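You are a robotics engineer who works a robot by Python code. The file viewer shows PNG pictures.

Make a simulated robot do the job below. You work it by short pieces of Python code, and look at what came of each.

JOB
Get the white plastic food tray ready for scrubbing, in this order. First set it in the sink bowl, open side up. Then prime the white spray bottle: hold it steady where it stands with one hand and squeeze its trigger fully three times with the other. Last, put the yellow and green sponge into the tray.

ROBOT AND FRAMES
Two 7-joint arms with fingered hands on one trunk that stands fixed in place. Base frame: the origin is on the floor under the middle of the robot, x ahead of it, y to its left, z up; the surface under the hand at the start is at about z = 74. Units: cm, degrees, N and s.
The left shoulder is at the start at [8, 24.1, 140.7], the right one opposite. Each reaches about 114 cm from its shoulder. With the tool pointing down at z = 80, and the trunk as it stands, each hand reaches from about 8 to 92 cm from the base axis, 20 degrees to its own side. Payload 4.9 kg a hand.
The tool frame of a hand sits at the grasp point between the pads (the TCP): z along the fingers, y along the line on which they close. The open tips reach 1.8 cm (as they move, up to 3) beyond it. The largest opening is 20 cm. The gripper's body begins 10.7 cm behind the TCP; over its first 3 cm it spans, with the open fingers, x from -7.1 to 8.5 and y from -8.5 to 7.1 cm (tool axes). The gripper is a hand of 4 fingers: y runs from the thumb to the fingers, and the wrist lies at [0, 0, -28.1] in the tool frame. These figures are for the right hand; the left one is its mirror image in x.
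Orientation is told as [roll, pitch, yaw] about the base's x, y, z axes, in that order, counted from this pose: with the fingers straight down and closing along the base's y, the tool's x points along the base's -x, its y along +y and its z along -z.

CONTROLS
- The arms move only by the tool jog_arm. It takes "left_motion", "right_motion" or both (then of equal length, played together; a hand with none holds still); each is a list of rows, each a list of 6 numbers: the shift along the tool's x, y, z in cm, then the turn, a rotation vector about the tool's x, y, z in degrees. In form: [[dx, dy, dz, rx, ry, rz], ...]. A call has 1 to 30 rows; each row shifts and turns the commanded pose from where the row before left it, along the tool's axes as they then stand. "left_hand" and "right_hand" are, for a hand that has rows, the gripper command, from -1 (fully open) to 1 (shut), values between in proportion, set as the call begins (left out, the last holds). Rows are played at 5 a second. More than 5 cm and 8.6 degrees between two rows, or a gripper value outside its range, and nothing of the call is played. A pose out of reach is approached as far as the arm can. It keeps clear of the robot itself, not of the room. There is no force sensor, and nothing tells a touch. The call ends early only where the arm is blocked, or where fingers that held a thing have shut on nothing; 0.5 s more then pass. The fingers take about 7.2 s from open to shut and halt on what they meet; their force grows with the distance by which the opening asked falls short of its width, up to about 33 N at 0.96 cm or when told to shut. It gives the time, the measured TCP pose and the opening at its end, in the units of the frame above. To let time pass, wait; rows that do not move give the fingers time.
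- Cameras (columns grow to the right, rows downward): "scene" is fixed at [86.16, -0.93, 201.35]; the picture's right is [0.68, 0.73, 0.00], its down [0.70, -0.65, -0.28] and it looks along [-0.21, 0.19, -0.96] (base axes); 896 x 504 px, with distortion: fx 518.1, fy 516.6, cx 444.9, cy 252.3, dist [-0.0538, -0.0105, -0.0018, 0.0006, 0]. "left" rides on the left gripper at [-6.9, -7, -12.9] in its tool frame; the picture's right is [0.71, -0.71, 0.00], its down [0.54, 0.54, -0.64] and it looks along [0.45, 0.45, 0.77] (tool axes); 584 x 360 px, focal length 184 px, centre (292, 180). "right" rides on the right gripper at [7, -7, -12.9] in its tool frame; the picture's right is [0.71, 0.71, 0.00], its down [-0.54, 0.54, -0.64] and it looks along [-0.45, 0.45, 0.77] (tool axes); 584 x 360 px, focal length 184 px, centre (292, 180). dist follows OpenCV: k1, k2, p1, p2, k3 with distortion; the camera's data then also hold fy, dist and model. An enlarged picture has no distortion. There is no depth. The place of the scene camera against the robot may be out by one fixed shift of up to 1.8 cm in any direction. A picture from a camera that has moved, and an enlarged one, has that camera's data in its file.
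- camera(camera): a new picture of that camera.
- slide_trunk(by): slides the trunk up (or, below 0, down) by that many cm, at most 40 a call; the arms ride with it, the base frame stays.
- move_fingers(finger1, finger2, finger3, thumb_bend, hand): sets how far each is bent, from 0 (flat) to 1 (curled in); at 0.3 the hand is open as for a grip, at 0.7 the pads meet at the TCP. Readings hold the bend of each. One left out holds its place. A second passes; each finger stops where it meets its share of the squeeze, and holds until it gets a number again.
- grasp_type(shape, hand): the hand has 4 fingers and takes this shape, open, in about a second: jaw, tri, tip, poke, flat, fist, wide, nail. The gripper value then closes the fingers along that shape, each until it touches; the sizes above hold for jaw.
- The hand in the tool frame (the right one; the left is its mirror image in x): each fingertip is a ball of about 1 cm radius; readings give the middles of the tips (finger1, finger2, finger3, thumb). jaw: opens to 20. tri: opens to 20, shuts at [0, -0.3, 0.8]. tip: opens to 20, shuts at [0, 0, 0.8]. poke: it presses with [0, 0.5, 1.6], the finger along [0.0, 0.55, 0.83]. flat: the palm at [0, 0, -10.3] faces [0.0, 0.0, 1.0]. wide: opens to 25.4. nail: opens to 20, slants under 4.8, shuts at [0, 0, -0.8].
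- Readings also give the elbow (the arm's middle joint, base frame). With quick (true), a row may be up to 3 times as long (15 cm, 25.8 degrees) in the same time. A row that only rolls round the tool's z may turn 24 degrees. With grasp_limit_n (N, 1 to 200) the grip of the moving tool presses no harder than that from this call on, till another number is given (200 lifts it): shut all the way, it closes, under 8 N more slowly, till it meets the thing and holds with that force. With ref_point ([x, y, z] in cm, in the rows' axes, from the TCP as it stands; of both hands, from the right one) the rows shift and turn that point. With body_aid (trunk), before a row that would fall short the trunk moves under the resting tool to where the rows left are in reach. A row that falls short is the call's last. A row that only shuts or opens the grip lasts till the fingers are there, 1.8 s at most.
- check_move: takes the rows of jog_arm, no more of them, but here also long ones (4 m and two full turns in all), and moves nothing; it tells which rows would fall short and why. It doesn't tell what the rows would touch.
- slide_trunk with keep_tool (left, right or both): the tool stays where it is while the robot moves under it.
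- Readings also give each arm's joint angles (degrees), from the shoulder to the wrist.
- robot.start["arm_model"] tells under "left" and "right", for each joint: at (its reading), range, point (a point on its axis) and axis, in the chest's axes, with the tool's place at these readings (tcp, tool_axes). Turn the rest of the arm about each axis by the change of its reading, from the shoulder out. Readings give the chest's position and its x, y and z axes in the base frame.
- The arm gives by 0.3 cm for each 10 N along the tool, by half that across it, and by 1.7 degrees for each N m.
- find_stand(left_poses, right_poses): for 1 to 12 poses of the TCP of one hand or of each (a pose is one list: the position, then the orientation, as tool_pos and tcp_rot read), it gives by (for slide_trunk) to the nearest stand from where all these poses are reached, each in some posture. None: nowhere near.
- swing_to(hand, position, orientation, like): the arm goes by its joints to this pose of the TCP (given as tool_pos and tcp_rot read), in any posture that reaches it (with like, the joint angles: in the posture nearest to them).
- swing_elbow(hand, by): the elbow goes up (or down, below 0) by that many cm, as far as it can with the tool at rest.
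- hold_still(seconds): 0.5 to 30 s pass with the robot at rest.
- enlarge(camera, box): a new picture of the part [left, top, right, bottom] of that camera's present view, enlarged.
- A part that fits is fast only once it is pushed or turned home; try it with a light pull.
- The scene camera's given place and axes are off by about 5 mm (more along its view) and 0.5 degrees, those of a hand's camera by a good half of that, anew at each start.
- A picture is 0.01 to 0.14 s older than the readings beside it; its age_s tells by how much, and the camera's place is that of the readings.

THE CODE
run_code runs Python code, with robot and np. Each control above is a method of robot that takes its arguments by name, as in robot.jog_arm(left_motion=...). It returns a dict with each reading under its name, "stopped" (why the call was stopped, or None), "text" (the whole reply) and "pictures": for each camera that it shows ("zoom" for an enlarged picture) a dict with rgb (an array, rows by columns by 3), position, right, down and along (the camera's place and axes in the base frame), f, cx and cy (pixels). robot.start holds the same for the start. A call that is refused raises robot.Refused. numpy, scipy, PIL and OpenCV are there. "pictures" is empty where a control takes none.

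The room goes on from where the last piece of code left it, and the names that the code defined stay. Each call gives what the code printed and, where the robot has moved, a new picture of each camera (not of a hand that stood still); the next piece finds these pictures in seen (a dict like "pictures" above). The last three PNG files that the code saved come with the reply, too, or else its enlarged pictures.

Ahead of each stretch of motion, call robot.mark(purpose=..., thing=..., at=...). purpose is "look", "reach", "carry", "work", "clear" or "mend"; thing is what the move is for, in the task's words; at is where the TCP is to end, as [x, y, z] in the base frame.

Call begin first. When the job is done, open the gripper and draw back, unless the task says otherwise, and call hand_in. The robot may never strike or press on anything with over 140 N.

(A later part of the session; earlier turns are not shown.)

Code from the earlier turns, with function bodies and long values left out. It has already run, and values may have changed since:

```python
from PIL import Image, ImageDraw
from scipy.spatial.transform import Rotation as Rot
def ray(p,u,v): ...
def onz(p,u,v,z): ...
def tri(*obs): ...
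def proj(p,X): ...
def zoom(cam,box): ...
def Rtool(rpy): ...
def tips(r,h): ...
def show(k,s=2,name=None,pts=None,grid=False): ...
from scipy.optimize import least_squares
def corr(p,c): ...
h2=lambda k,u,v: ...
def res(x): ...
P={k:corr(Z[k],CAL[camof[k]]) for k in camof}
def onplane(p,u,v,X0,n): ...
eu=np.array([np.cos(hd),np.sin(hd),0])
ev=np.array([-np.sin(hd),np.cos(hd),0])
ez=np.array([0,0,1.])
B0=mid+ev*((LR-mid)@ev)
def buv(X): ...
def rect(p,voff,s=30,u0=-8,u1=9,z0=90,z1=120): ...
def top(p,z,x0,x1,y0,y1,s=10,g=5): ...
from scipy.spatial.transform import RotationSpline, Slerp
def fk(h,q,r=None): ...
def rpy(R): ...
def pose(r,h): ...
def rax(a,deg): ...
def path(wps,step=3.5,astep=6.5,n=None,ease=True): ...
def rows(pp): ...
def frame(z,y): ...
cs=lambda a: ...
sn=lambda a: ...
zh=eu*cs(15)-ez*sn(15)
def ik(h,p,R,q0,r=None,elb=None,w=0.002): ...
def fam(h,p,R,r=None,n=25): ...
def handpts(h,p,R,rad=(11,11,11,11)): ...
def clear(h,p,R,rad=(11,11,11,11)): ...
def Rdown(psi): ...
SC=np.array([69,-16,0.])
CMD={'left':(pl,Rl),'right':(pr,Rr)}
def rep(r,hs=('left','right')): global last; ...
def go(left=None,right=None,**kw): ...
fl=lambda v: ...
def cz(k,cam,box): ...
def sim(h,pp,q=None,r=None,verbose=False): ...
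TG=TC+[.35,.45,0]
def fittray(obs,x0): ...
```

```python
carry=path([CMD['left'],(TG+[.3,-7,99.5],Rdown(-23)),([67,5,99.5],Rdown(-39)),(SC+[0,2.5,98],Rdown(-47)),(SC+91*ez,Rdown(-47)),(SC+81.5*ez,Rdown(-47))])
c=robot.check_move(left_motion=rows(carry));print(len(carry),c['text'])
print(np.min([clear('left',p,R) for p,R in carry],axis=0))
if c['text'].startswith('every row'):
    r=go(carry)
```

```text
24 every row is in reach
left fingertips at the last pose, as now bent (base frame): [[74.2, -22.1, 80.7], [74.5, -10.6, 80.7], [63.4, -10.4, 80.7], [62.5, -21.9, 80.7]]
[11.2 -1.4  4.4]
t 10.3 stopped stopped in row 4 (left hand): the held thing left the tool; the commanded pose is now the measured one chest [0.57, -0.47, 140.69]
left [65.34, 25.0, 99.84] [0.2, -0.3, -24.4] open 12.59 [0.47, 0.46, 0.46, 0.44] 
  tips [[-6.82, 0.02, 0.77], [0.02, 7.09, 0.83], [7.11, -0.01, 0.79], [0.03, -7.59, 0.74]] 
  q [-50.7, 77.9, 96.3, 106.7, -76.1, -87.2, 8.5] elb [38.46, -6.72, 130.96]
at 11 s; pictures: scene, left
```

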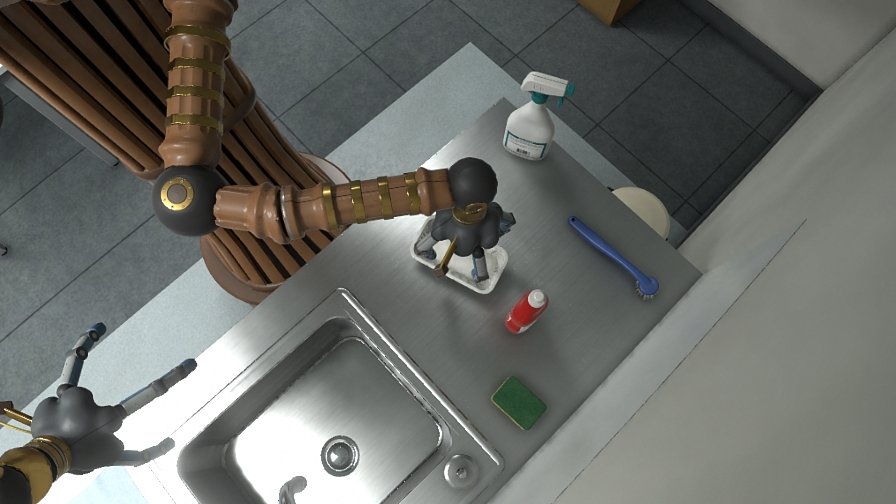

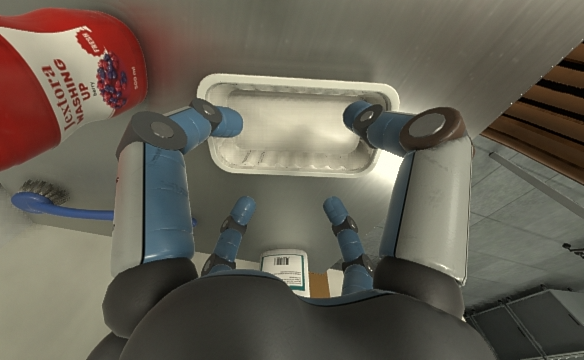

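```python
cz('t5','left',[170,50,430,200]);show('t5');cz('t5s','scene',[395,205,525,310]);show('t5s')
```

```text
at 13 s; pictures: t5.png, t5s.png
```

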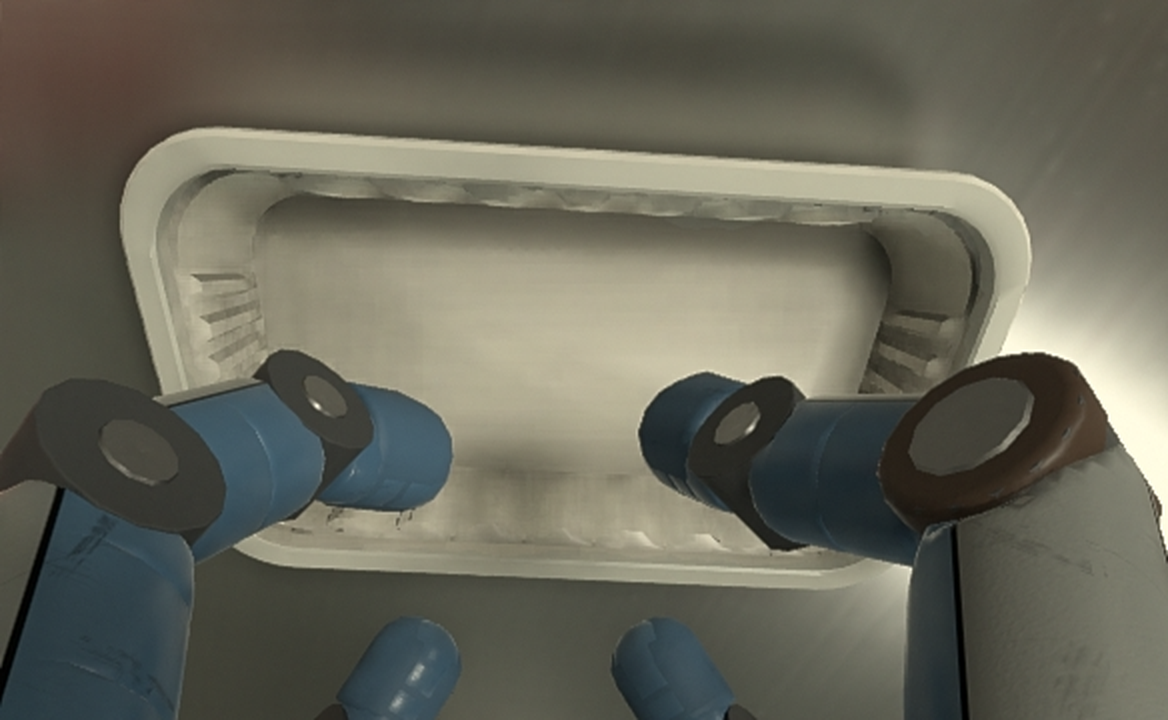

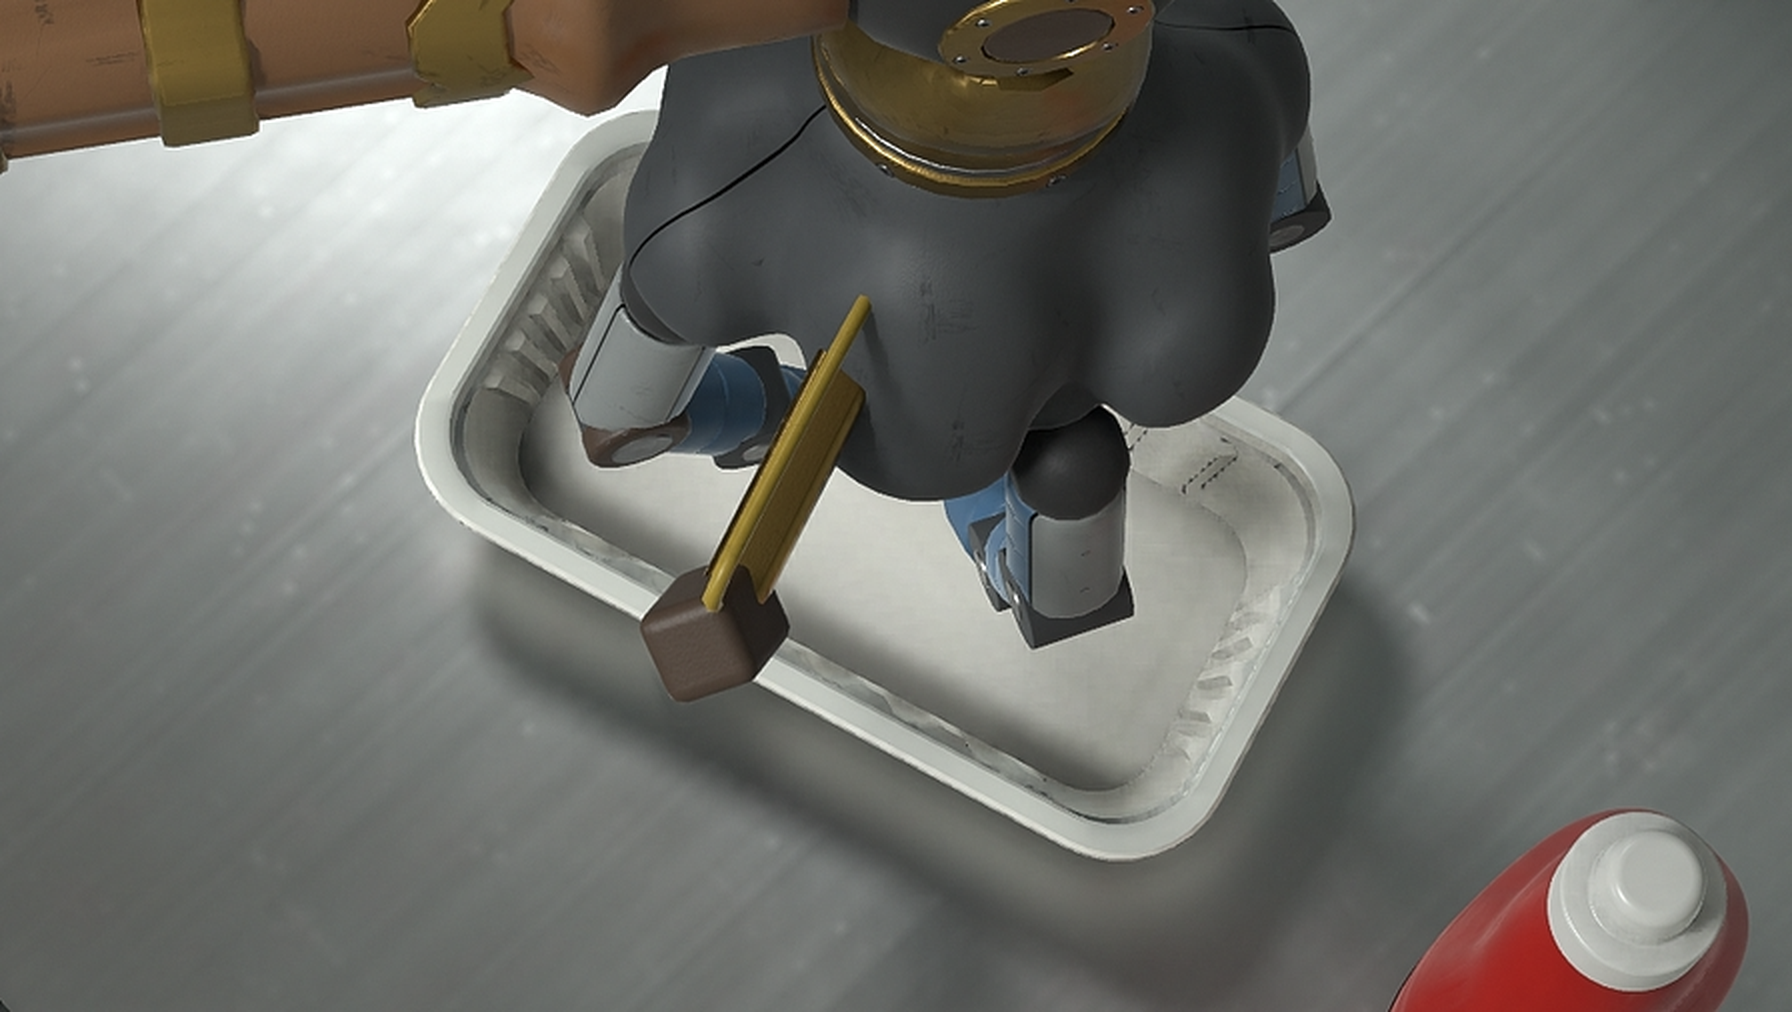

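```python
oL=('t5',[(300,129),(600,149),(900,168),(121,220),(145,340),(400,571),(750,586),(1030,255),(1010,325)])
oS=('t5s',[(500,257),(415,430),(550,572),(900,761),(1120,860),(1270,693),(1355,520),(1280,417)])
for ob in([oL,oS],[oL],[oS]):print(fittray(ob,[65,24,93.7,0,0,18]))
print('mark bottom',tri((P['tray_s'],587,238),(P['t2'],365/2,484/2)),'top',tri((P['tray_s'],611,214),(P['t2'],331/2,546/2)))
Image.fromarray(np.hstack([np.array(top(P[k],93.7,50,80,12,36,30,2)) for k in ['t5s','t5']])).save('tt.png')
r=robot.camera(camera='left');print(r['text'])
```

```text
(array([64.88, 23.65, 93.67,  0.22, -2.82, 16.51]), np.float64(0.14662875684614818))
(array([65.05, 23.75, 93.62, -0.05, -0.79, 17.2 ]), np.float64(0.0629375994231065))
(array([64.74, 23.82, 92.83,  2.47,  1.9 , 18.04]), np.float64(0.0572543738179494))
mark bottom (array([68.53, 39.28, 92.09]), [0.06, 0.06]) top (array([68.76, 40.44, 93.52]), [0.01, 0.01])
taken
at 14 s; pictures: tt.png
```

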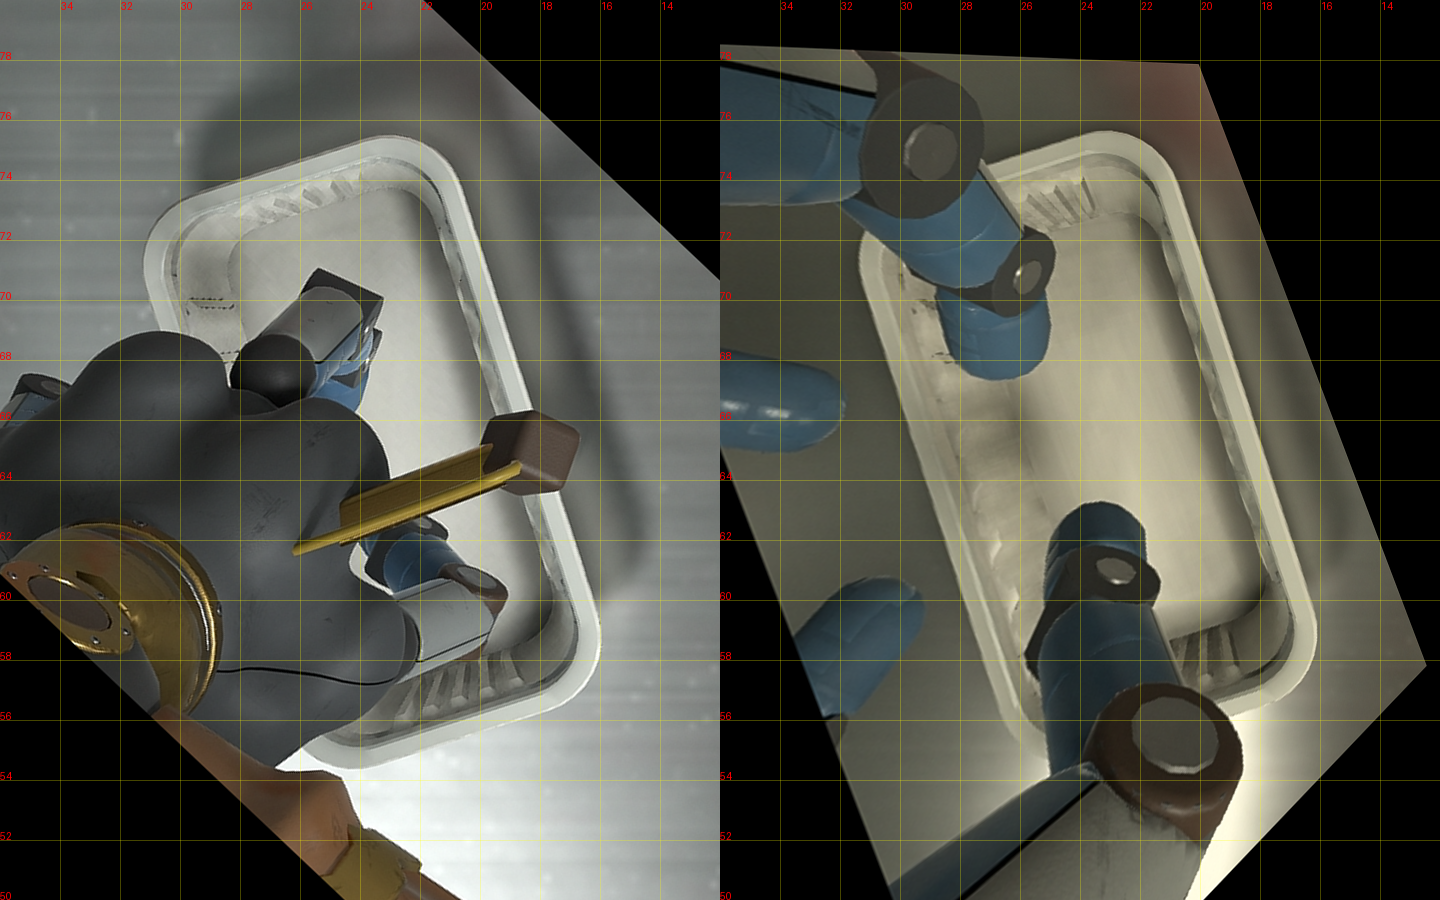

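```python
T2=np.array([65.05,23.65,0]);R2=Rdown(-27.7)
robot.mark(purpose='mend',thing='white plastic food tray',at=fl(T2+93.1*ez))
r=go(path([CMD['left'],(T2+96.3*ez,R2)],n=24),left_hand=-1)
while r['left_opening']<19.5:
    r=robot.jog_arm(left_motion=[[0]*6]*2,left_hand=-1);rep(r,['left'])
CMD['left']=pose(r,'left')
r=go(path([CMD['left'],(T2+95.3*ez,R2),(T2+93.1*ez,R2)],n=3))
cz('t6','left',[130,40,450,260]);show('t6')
```

```text
t 19.3 stopped None chest [0.6, -0.5, 140.69]
left [65.12, 23.85, 96.09] [0.4, -0.1, -27.9] open 19.91 [0.3, 0.3, 0.3, 0.3] 
  tips [[-10.91, 0.02, 0.79], [0.0, 10.94, 0.82], [11.0, 0.03, 0.82], [-0.04, -10.82, 0.76]] 
  q [-52.2, 75.0, 98.5, 105.4, -73.0, -85.7, 7.2] elb [37.61, -7.36, 128.62]
t 20.3 stopped None chest [0.69, -0.29, 140.56]
left [64.99, 23.49, 93.3] [-0.2, 0.1, -27.9] open 19.91 [0.3, 0.3, 0.3, 0.3] 
  tips [[-10.91, 0.02, 0.79], [0.0, 10.94, 0.82], [11.0, 0.03, 0.82], [-0.04, -10.82, 0.76]] 
  q [-51.9, 74.0, 100.8, 103.7, -71.8, -83.9, 7.8] elb [37.5, -7.0, 127.33]
at 20 s; pictures: scene, left, t6.png
```

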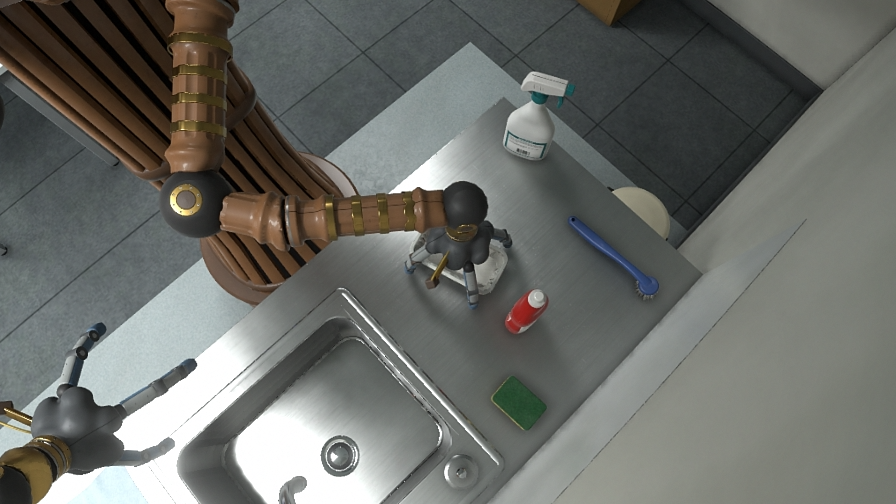

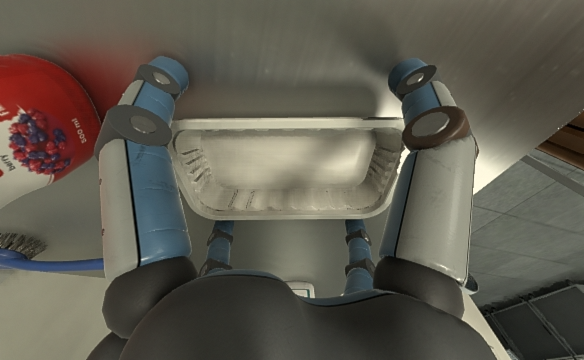

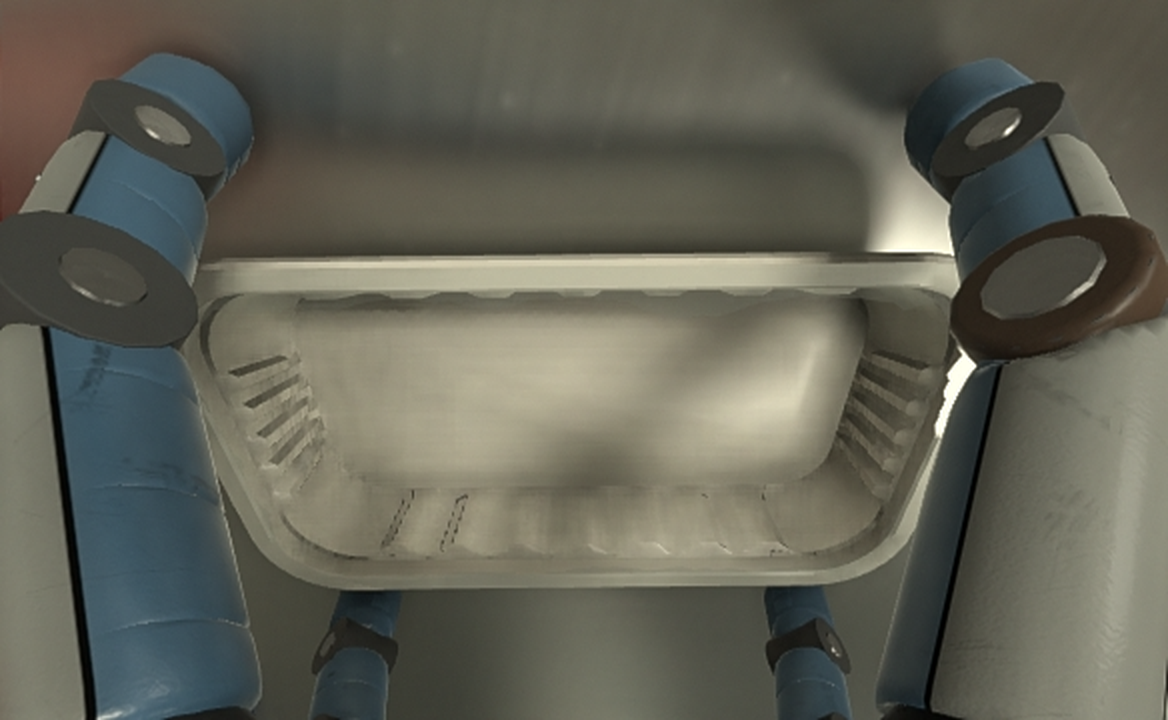

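```python
r=robot.jog_arm(left_motion=[[0]*6],left_hand=1,grasp_limit_n=10);rep(r,['left'])
cz('t7','left',[130,40,450,260]);show('t7');cz('t7s','scene',[395,205,525,310]);show('t7s')
```

```text
t 23.2 stopped None chest [0.68, -0.3, 140.56]
left [64.99, 23.48, 93.32] [-0.2, 0.1, -27.9] open 14.31 [0.43, 0.43, 0.42, 0.41] 
  tips [[-7.67, -0.17, 0.93], [0.15, 7.82, 0.87], [7.92, 0.31, 0.84], [-0.02, -8.39, 0.94]] 
  q [-51.9, 74.0, 100.7, 103.7, -71.7, -83.9, 7.7] elb [37.5, -7.0, 127.33]
at 23 s; pictures: scene, left, t7.png, t7s.png
```

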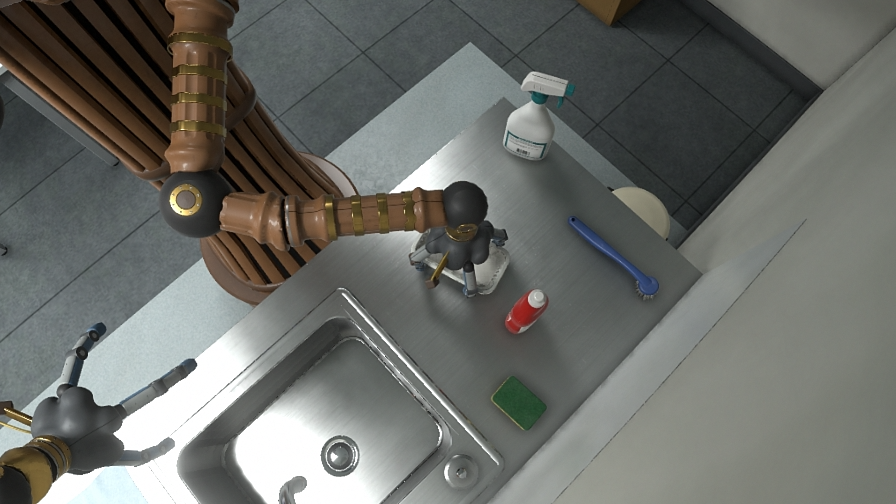

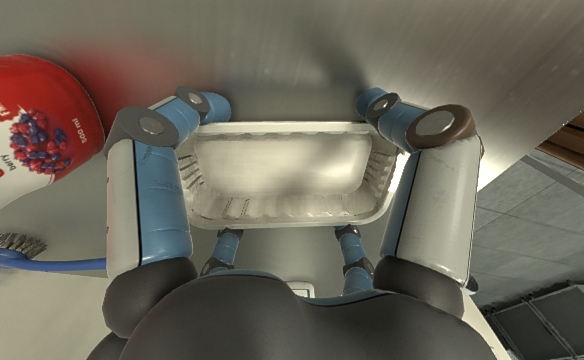

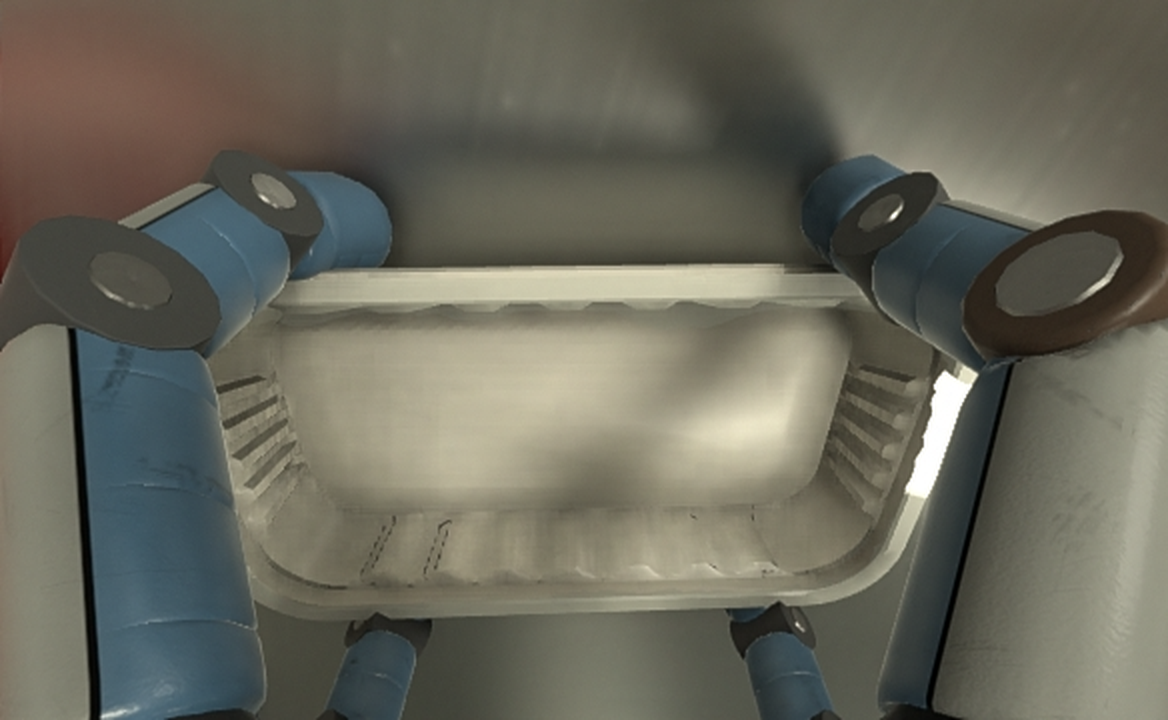

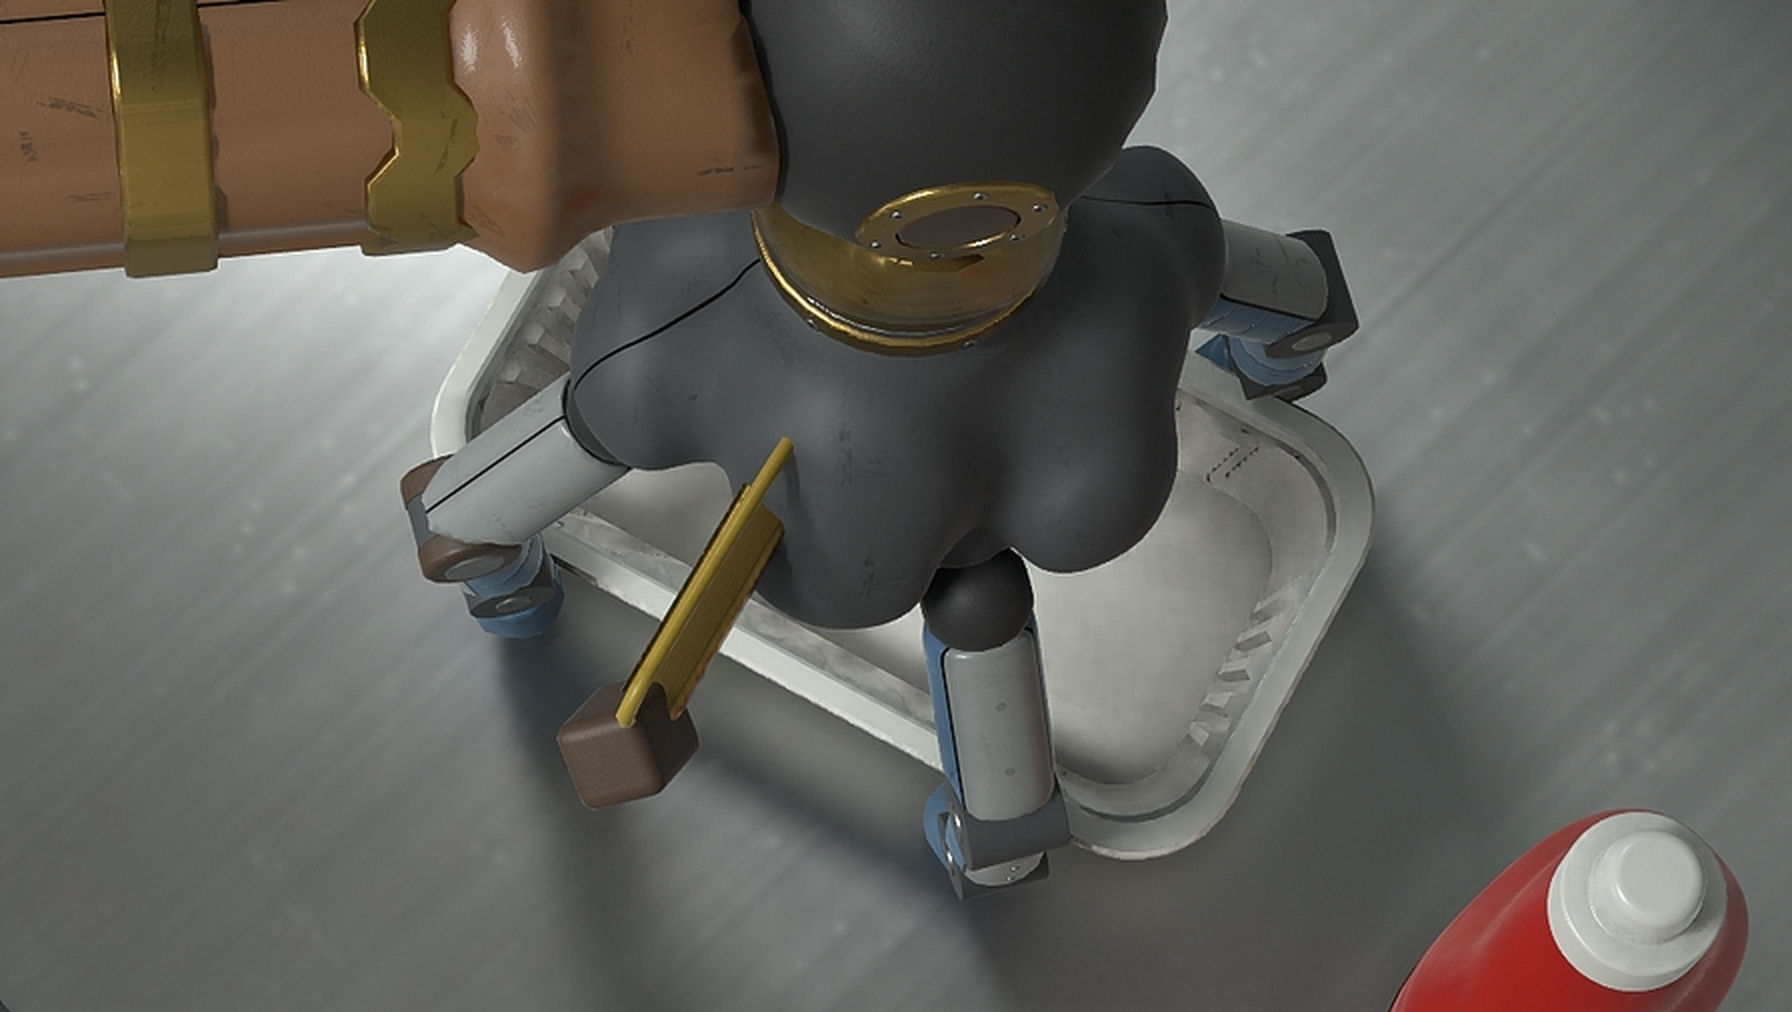

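```python
oL=('t7',[(420,267),(600,265),(800,264),(480,615),(600,612),(700,610),(270,605),(905,530),(922,497),(860,590)])
oS=('t7s',[(475,325),(431,430),(620,597),(900,751),(1130,860),(1290,690),(1375,510),(1320,417)])
for ob in([oL,oS],):
    X,e=fittray(ob,[65,24,93.7,0,0,18]);print(X,e)
    Rt=Rot.from_euler('xyz',X[3:],degrees=True).as_matrix();print((tips(last,'left')-X[:3])@Rt)
print(fittray([('t6',[(300,257),(600,254),(900,254),(450,589),(700,585),(245,525),(920,510),(880,565),(290,575)]),('t5s',[(500,257),(415,430),(550,572),(900,761),(1120,860),(1270,693),(1355,520),(1280,417)])],[65,24,93.7,0,0,18]))
```

```text
[65.09 23.98 94.09  5.71 -3.27 15.46] 0.13994259008907584
[[ 5.12 -6.02 -1.42]
 [ 4.93  5.11 -2.47]
 [-5.86  5.06 -1.78]
 [-6.06 -6.67 -0.68]]
(array([64.87, 23.65, 93.75,  0.47, -1.65, 16.58]), np.float64(0.11841135993396712))
at 23 s; pictures: none, as the robot has not moved
```

```python
robot.mark(purpose='carry',thing='white plastic food tray',at=fl(SC+76.3*ez))
pp=path([CMD['left'],(T2+[0,-1.5,95.4],R2),([66.5,9,96],Rdown(-36))],step=2.5)
r=go(pp)
cz('t8','left',[130,40,450,260]);show('t8')
```

```text
t 25.6 stopped None chest [0.69, -0.44, 140.64]
left [66.51, 8.76, 96.12] [-0.6, 0.0, -36.1] open 14.2 [0.43, 0.42, 0.42, 0.41] 
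  tips [[-7.67, -0.17, 0.93], [0.19, 7.95, 0.89], [7.88, 0.15, 0.85], [-0.03, -8.58, 0.91]] 
  q [-62.9, 76.8, 98.6, 99.1, -75.1, -84.4, 16.0] elb [31.38, -12.77, 129.84]
at 26 s; pictures: scene, left, t8.png
```

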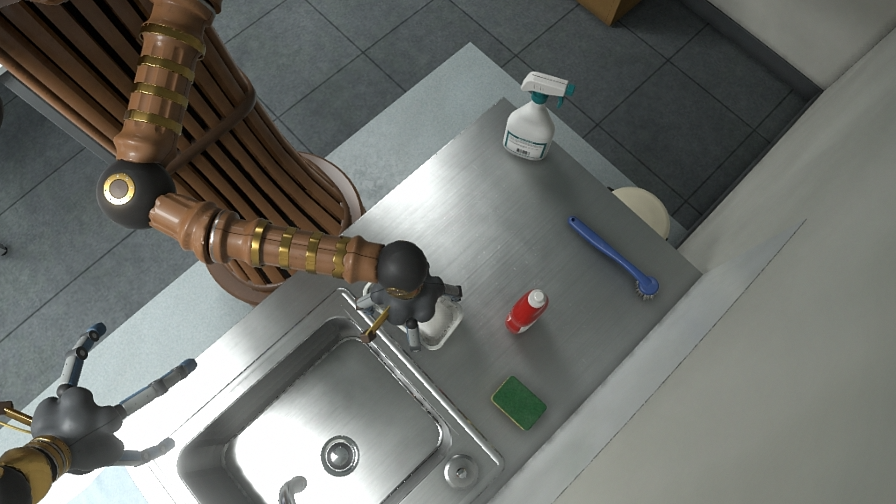

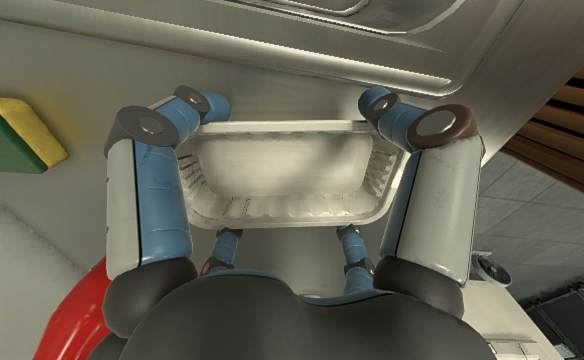

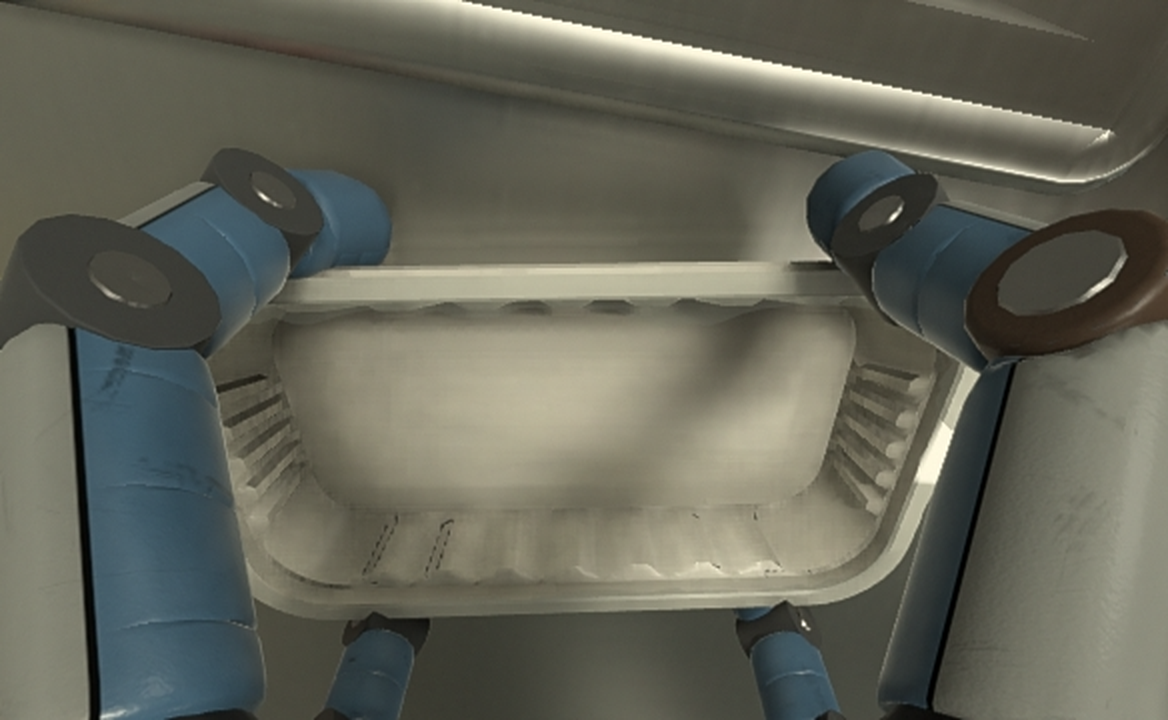

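```python
RK=Rdown(-46)
pp=path([CMD['left'],([68,-5,96.3],Rdown(-42)),(SC+[0,2.5,95],RK),(SC+89*ez,RK),(SC+80.3*ez,RK)],step=3)
print([tuple(p.round(1)) for p,R in pp][6:12])
r=go(pp)
cz('t9','left',[60,0,520,280]);show('t9')
```

```text
[(np.float64(68.0), np.float64(-5.1), np.float64(96.3)), (np.float64(68.4), np.float64(-7.8), np.float64(96.2)), (np.float64(68.7), np.float64(-10.4), np.float64(95.8)), (np.float64(69.0), np.float64(-13.0), np.float64(95.2)), (np.float64(69.0), np.float64(-14.8), np.float64(93.4)), (np.float64(69.0), np.float64(-15.7), np.float64(90.9))]
t 29.4 stopped None chest [0.6, -0.54, 140.58]
left [68.75, -16.15, 80.31] [-0.4, -0.1, -45.9] open 14.16 [0.43, 0.43, 0.42, 0.41] 
  tips [[-7.67, -0.17, 0.93], [0.0, 7.78, 0.93], [7.88, 0.15, 0.85], [-0.03, -8.58, 0.91]] 
  q [-63.8, 68.2, 100.0, 58.6, -75.2, -70.5, 44.8] elb [30.19, -11.03, 123.42]
at 29 s; pictures: scene, left, t9.png
```

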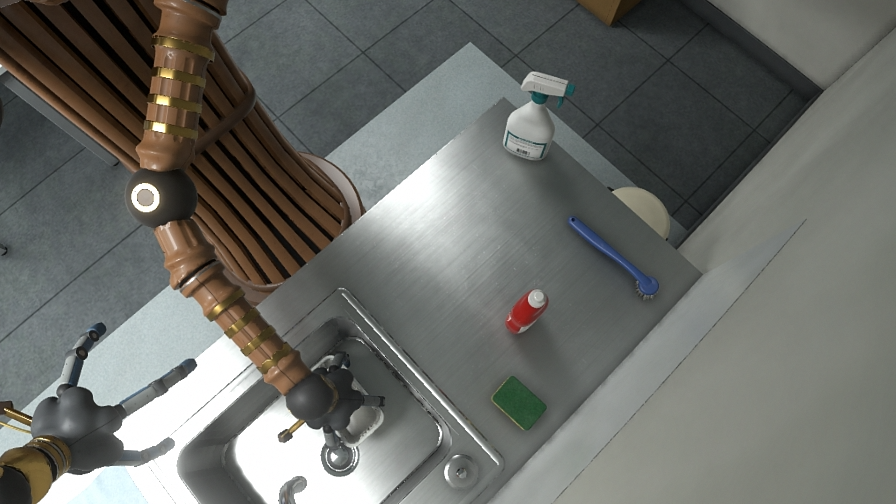

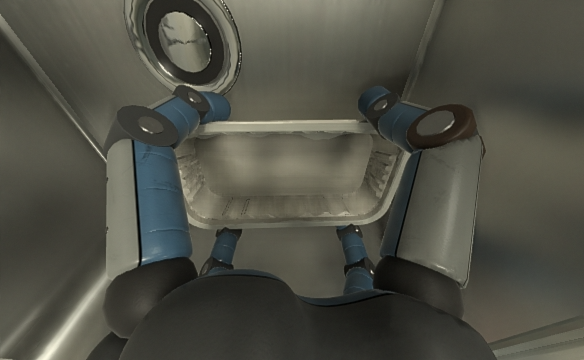

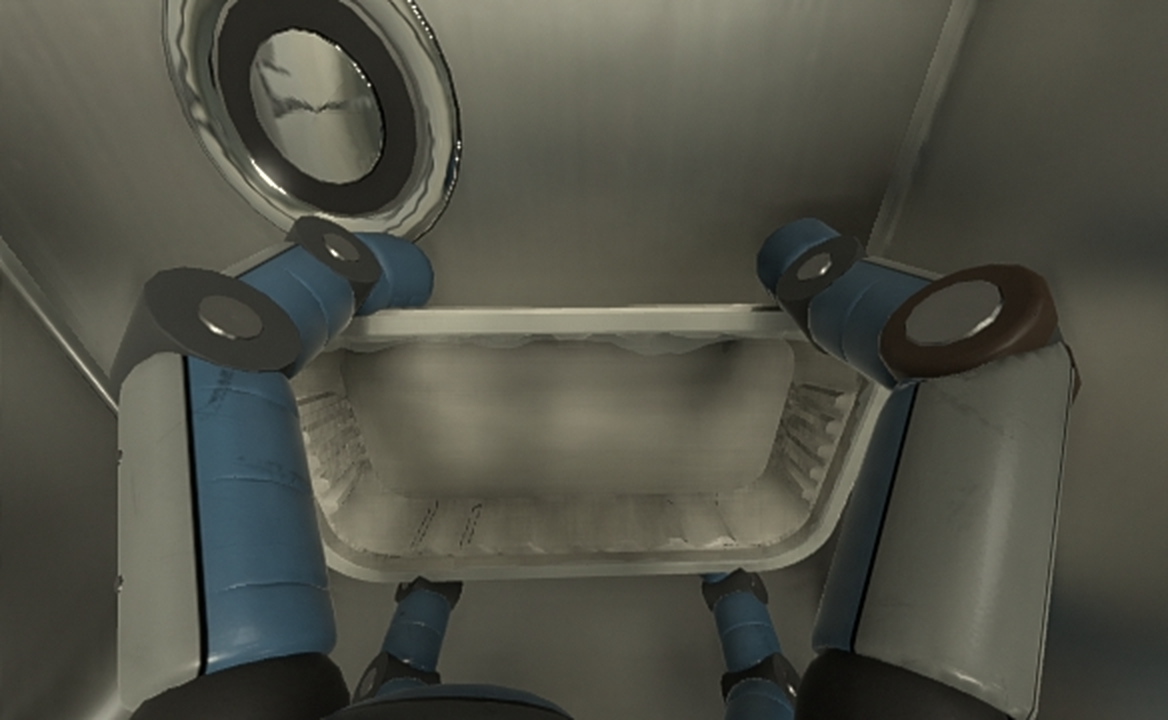

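```python
ring=[(163,30),(185,110),(230,185),(275,228),(440,215),(462,140),(448,60),(420,5)]
for z in [73,73.5,74,74.5]:
    X=np.array([onz(P['t9'],u/2,v/2,z) for u,v in ring])[:,:2]
    s=least_squares(lambda c:np.linalg.norm(X-c[:2],axis=1)-c[2],[77,-25,4.5]);print(z,s.x,onz(P['t9'],915/2,110/2,z),onz(P['t9'],60/2,322/2,z))
```

```text
73 [ 78.03 -25.36   4.79] [ 57.5  -25.16  73.  ] [ 92.66 -17.95  73.  ]
73.5 [ 77.8  -25.38   4.67] [ 57.78 -25.19  73.5 ] [ 92.06 -18.16  73.5 ]
74 [ 77.57 -25.4    4.55] [ 58.06 -25.22  74.  ] [ 91.47 -18.37  74.  ]
74.5 [ 77.34 -25.43   4.43] [ 58.34 -25.25  74.5 ] [ 90.88 -18.58  74.5 ]
at 29 s; pictures: none, as the robot has not moved
```

```python
r=go(path([CMD['left'],(SC+[.1,.3,76.3],RK)],n=5))
robot.mark(purpose='clear',thing='white plastic food tray',at=fl(SC+100*ez))
r=robot.jog_arm(left_motion=[[0]*6],left_hand=-0.9);rep(r,['left'])
cz('t10','left',[60,0,520,280]);show('t10')
```

```text
t 30.9 stopped None chest [0.62, -0.53, 140.58]
left [69.02, -16.0, 76.57] [-0.4, -0.1, -45.9] open 14.1 [0.43, 0.43, 0.42, 0.41] 
  tips [[-7.67, -0.17, 0.93], [0.1, 7.74, 0.94], [7.88, 0.15, 0.85], [-0.03, -8.58, 0.79]] 
  q [-61.1, 65.3, 99.4, 52.7, -74.3, -68.1, 47.4] elb [31.37, -9.29, 121.24]
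t 32.7 stopped None chest [0.61, -0.53, 140.58]
left [69.01, -16.01, 76.58] [-0.4, -0.2, -45.9] open 18.98 [0.32, 0.32, 0.32, 0.32] 
  tips [[-10.53, 0.02, 0.83], [0.02, 10.45, 0.79], [10.55, -0.01, 0.78], [-0.02, -10.58, 0.87]] 
  q [-61.1, 65.3, 99.4, 52.8, -74.3, -68.1, 47.4] elb [31.37, -9.29, 121.24]
at 33 s; pictures: scene, left, t10.png
```

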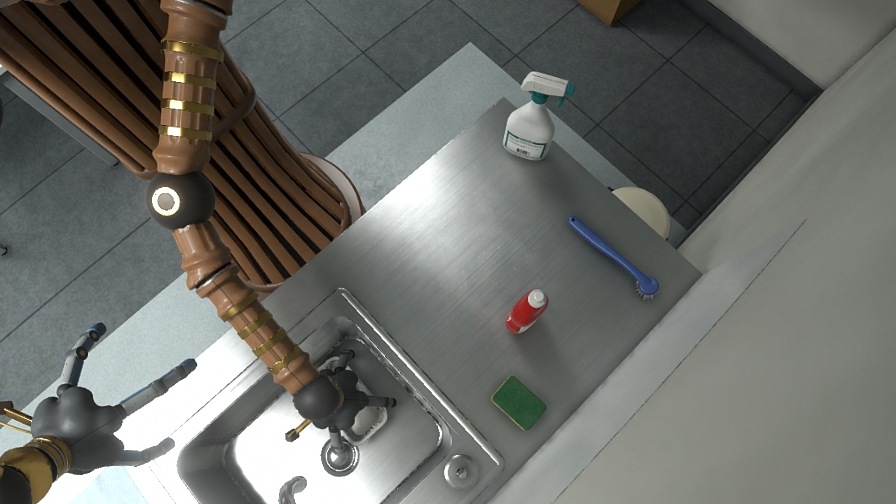

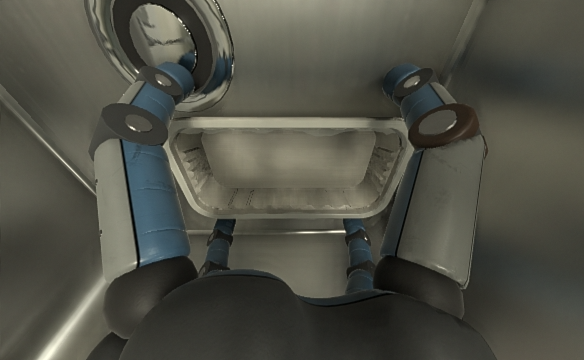

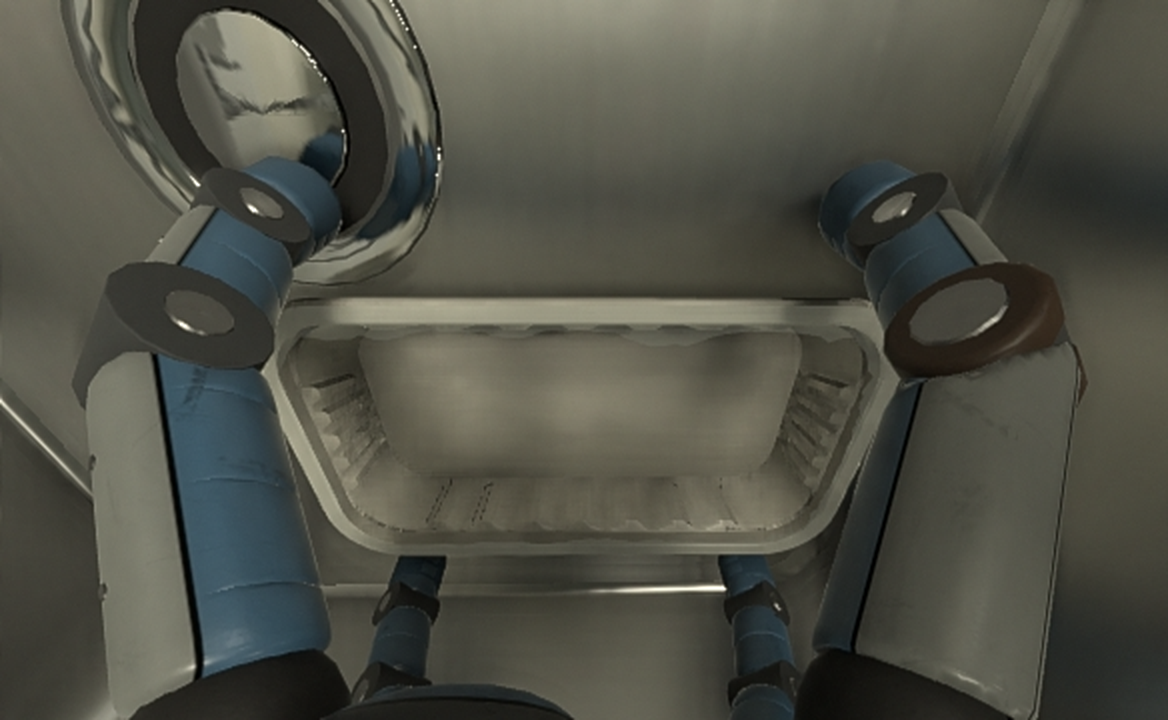

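```python
def handpts(h,p,R,rad=(11,11,11,11)):
    sx=1 if h=='right' else -1;out=[]
    for d,r_ in zip([(sx,0),(0,1),(-sx,0),(0,-1)],rad):
        k=np.interp(r_,[1,4.5,8,10,11,14.6],[5.5,8.4,9.5,9.6,9.2,10.5]);zt=np.interp(r_,[11,14.6],[.8,-1.4])
        J=np.array([[5.7,-11.5],[k,-5.7],[r_,zt]])
        for t in np.linspace(0,2,9):
            rr=np.interp(t,[0,1,2],J[:,0]);out.append([d[0]*rr,d[1]*rr,np.interp(t,[0,1,2],J[:,1]),1.5 if t<1.7 else 1.1])
    out+=[[sx*7,-7,-12.9,1.8]]+[[4.3*cs(a),4.3*sn(a),-13.5,2.9] for a in range(0,360,45)]+[[0,0,-20,4.5],[0,0,-28,4.5]]
    o=np.array(out);return p+o[:,:3]@R.T,o[:,3]
Rh=rax(zh,45)@frame(zh,ev);ph=B0-0.5*eu+98.6*ez-0.8*zh
sl=lambda A,B,t:Slerp([0,1],Rot.from_matrix([A,B]))(t).as_matrix()
up=[CMD['left'],(SC+[0,0,90],RK),(SC+[-1,4,99],RK)]
o=sim('left',path(up));qa=o[-1][0];print(qa)
for elb in [[-18,30,105],[-17,42,110]]:
    q1,e,pts=ik('left',ph-9*zh,Rh,np.array([-20,-46,31,140,-25,-36,95]),last,elb=elb,w=0);print(q1.round(0),e)
    for t in np.linspace(0,1,16):
        p,R,pts=fk('left',qa+(q1-qa)*t,last);print('   ',p.round(0),R[:,2].round(2),pts[3].round(0),pts[5].round(0),clear('left',p,R,[8]*4))
```

```text
[-69.66  79.33  94.26  80.1  -80.   -84.15  32.63]
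[-10. -41.  28. 139. -16. -31.  80.] 6.158457311617886e-05
    [ 68. -12.  99.] [-0.  0. -1.] [ 27. -16. 132.] [ 68. -12. 127.] [54.   6.1 25.2]
    [72. -1. 96.] [ 0.1   0.12 -0.99] [ 29. -13. 126.] [ 69.  -4. 124.] [44.9  1.9 13.3]
    [75. 11. 95.] [ 0.19  0.25 -0.95] [ 31. -10. 121.] [ 70.   4. 121.] [36.  -0.7  2.9]
    [77. 22. 95.] [ 0.27  0.38 -0.88] [ 31.  -6. 116.] [ 69.  11. 120.] [27.2 -1.1 -0.2]
    [77. 32. 96.] [ 0.34  0.5  -0.8 ] [ 31.  -1. 111.] [ 67.  18. 118.] [19.1 -1.1 -3.5]
    [76. 40. 98.] [ 0.39  0.61 -0.69] [ 30.   4. 107.] [ 65.  23. 117.] [11.8 -0.2  1.7]
    [ 75.  47. 100.] [ 0.44  0.69 -0.57] [ 28.   9. 103.] [ 62.  28. 116.] [5.7 1.7 5.5]
    [ 73.  52. 103.] [ 0.49  0.74 -0.46] [ 25.  14. 100.] [ 59.  32. 115.] [ 0.7  3.7 10.5]
    [ 71.  56. 105.] [ 0.54  0.76 -0.35] [21. 18. 98.] [ 55.  35. 114.] [-1.1  5.6 14.9]
    [ 68.  58. 106.] [ 0.6   0.76 -0.26] [16. 22. 97.] [ 51.  37. 113.] [-1.2  6.8 18.5]
    [ 65.  59. 107.] [ 0.65  0.73 -0.2 ] [11. 25. 96.] [ 47.  38. 112.] [-1.9  7.2 21.7]
    [ 63.  59. 106.] [ 0.71  0.68 -0.17] [ 6. 28. 96.] [ 43.  39. 111.] [-1.   6.9 24.8]
    [ 59.  57. 106.] [ 0.76  0.63 -0.16] [-0. 30. 97.] [ 38.  40. 110.] [-0.7  6.1 28. ]
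    [ 56.  55. 104.] [ 0.81  0.56 -0.18] [-6. 31. 99.] [ 33.  40. 109.] [-0.5  5.  30. ]
    [ 52.  53. 103.] [ 0.84  0.49 -0.21] [-12.  31. 101.] [ 28.  39. 109.] [ 0.7  4.  31.8]
    [ 47.  49. 101.] [ 0.87  0.42 -0.26] [-18.  30. 104.] [ 23.  37. 108.] [ 5.1  3.3 33.8]
[-31. -50.  34. 139. -35. -40. 110.] 0.00010577266418895395
    [ 68. -12.  99.] [-0.  0. -1.] [ 27. -16. 132.] [ 68. -12. 127.] [54.   6.1 25.2]
    [71. -1. 95.] [ 0.08  0.14 -0.99] [ 28. -14. 126.] [ 69.  -5. 123.] [45.5  1.  14.5]
    [73. 10. 93.] [ 0.15  0.28 -0.95] [ 29. -10. 120.] [ 68.   2. 120.] [36.8 -1.1  5.7]
    [73. 20. 93.] [ 0.21  0.42 -0.88] [ 29.  -6. 114.] [ 67.   8. 117.] [28.1 -1.5  1.9]
    [73. 29. 93.] [ 0.27  0.55 -0.79] [ 28.  -2. 109.] [ 66.  14. 115.] [20.1 -1.5 -1.7]
    [73. 37. 95.] [ 0.32  0.66 -0.68] [ 26.   3. 105.] [ 64.  19. 114.] [12.9 -1.5  2.9]
    [71. 44. 97.] [ 0.38  0.74 -0.56] [ 24.   8. 102.] [ 61.  23. 113.] [ 6.8 -1.1  5.5]
    [ 70.  49. 100.] [ 0.43  0.79 -0.44] [21. 13. 99.] [ 58.  26. 112.] [2.1 1.1 9.1]
    [ 68.  52. 102.] [ 0.49  0.81 -0.33] [17. 19. 97.] [ 55.  29. 111.] [-1.1  3.4 13. ]
    [ 66.  54. 104.] [ 0.56  0.8  -0.23] [13. 24. 96.] [ 51.  32. 111.] [-0.9  5.  16.4]
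    [ 64.  55. 105.] [ 0.62  0.77 -0.16] [ 8. 28. 96.] [ 47.  34. 110.] [-1.3  5.9 19.7]
    [ 62.  55. 106.] [ 0.69  0.71 -0.12] [ 3. 32. 97.] [ 42.  35. 109.] [-1.4  6.1 22.9]
    [ 59.  55. 105.] [ 0.75  0.65 -0.11] [-2. 36. 99.] [ 38.  36. 108.] [ 0.5  5.8 26.5]
    [ 56.  53. 104.] [ 0.81  0.58 -0.14] [ -8.  39. 102.] [ 33.  37. 108.] [ 1.3  5.1 28.9]
    [ 52.  51. 103.] [ 0.85  0.5  -0.19] [-13.  41. 105.] [ 28.  37. 108.] [ 1.9  4.2 31.1]
    [ 47.  49. 101.] [ 0.87  0.42 -0.26] [-18.  42. 109.] [ 23.  37. 108.] [ 5.1  3.3 33.8]
at 33 s; pictures: none, as the robot has not moved
```

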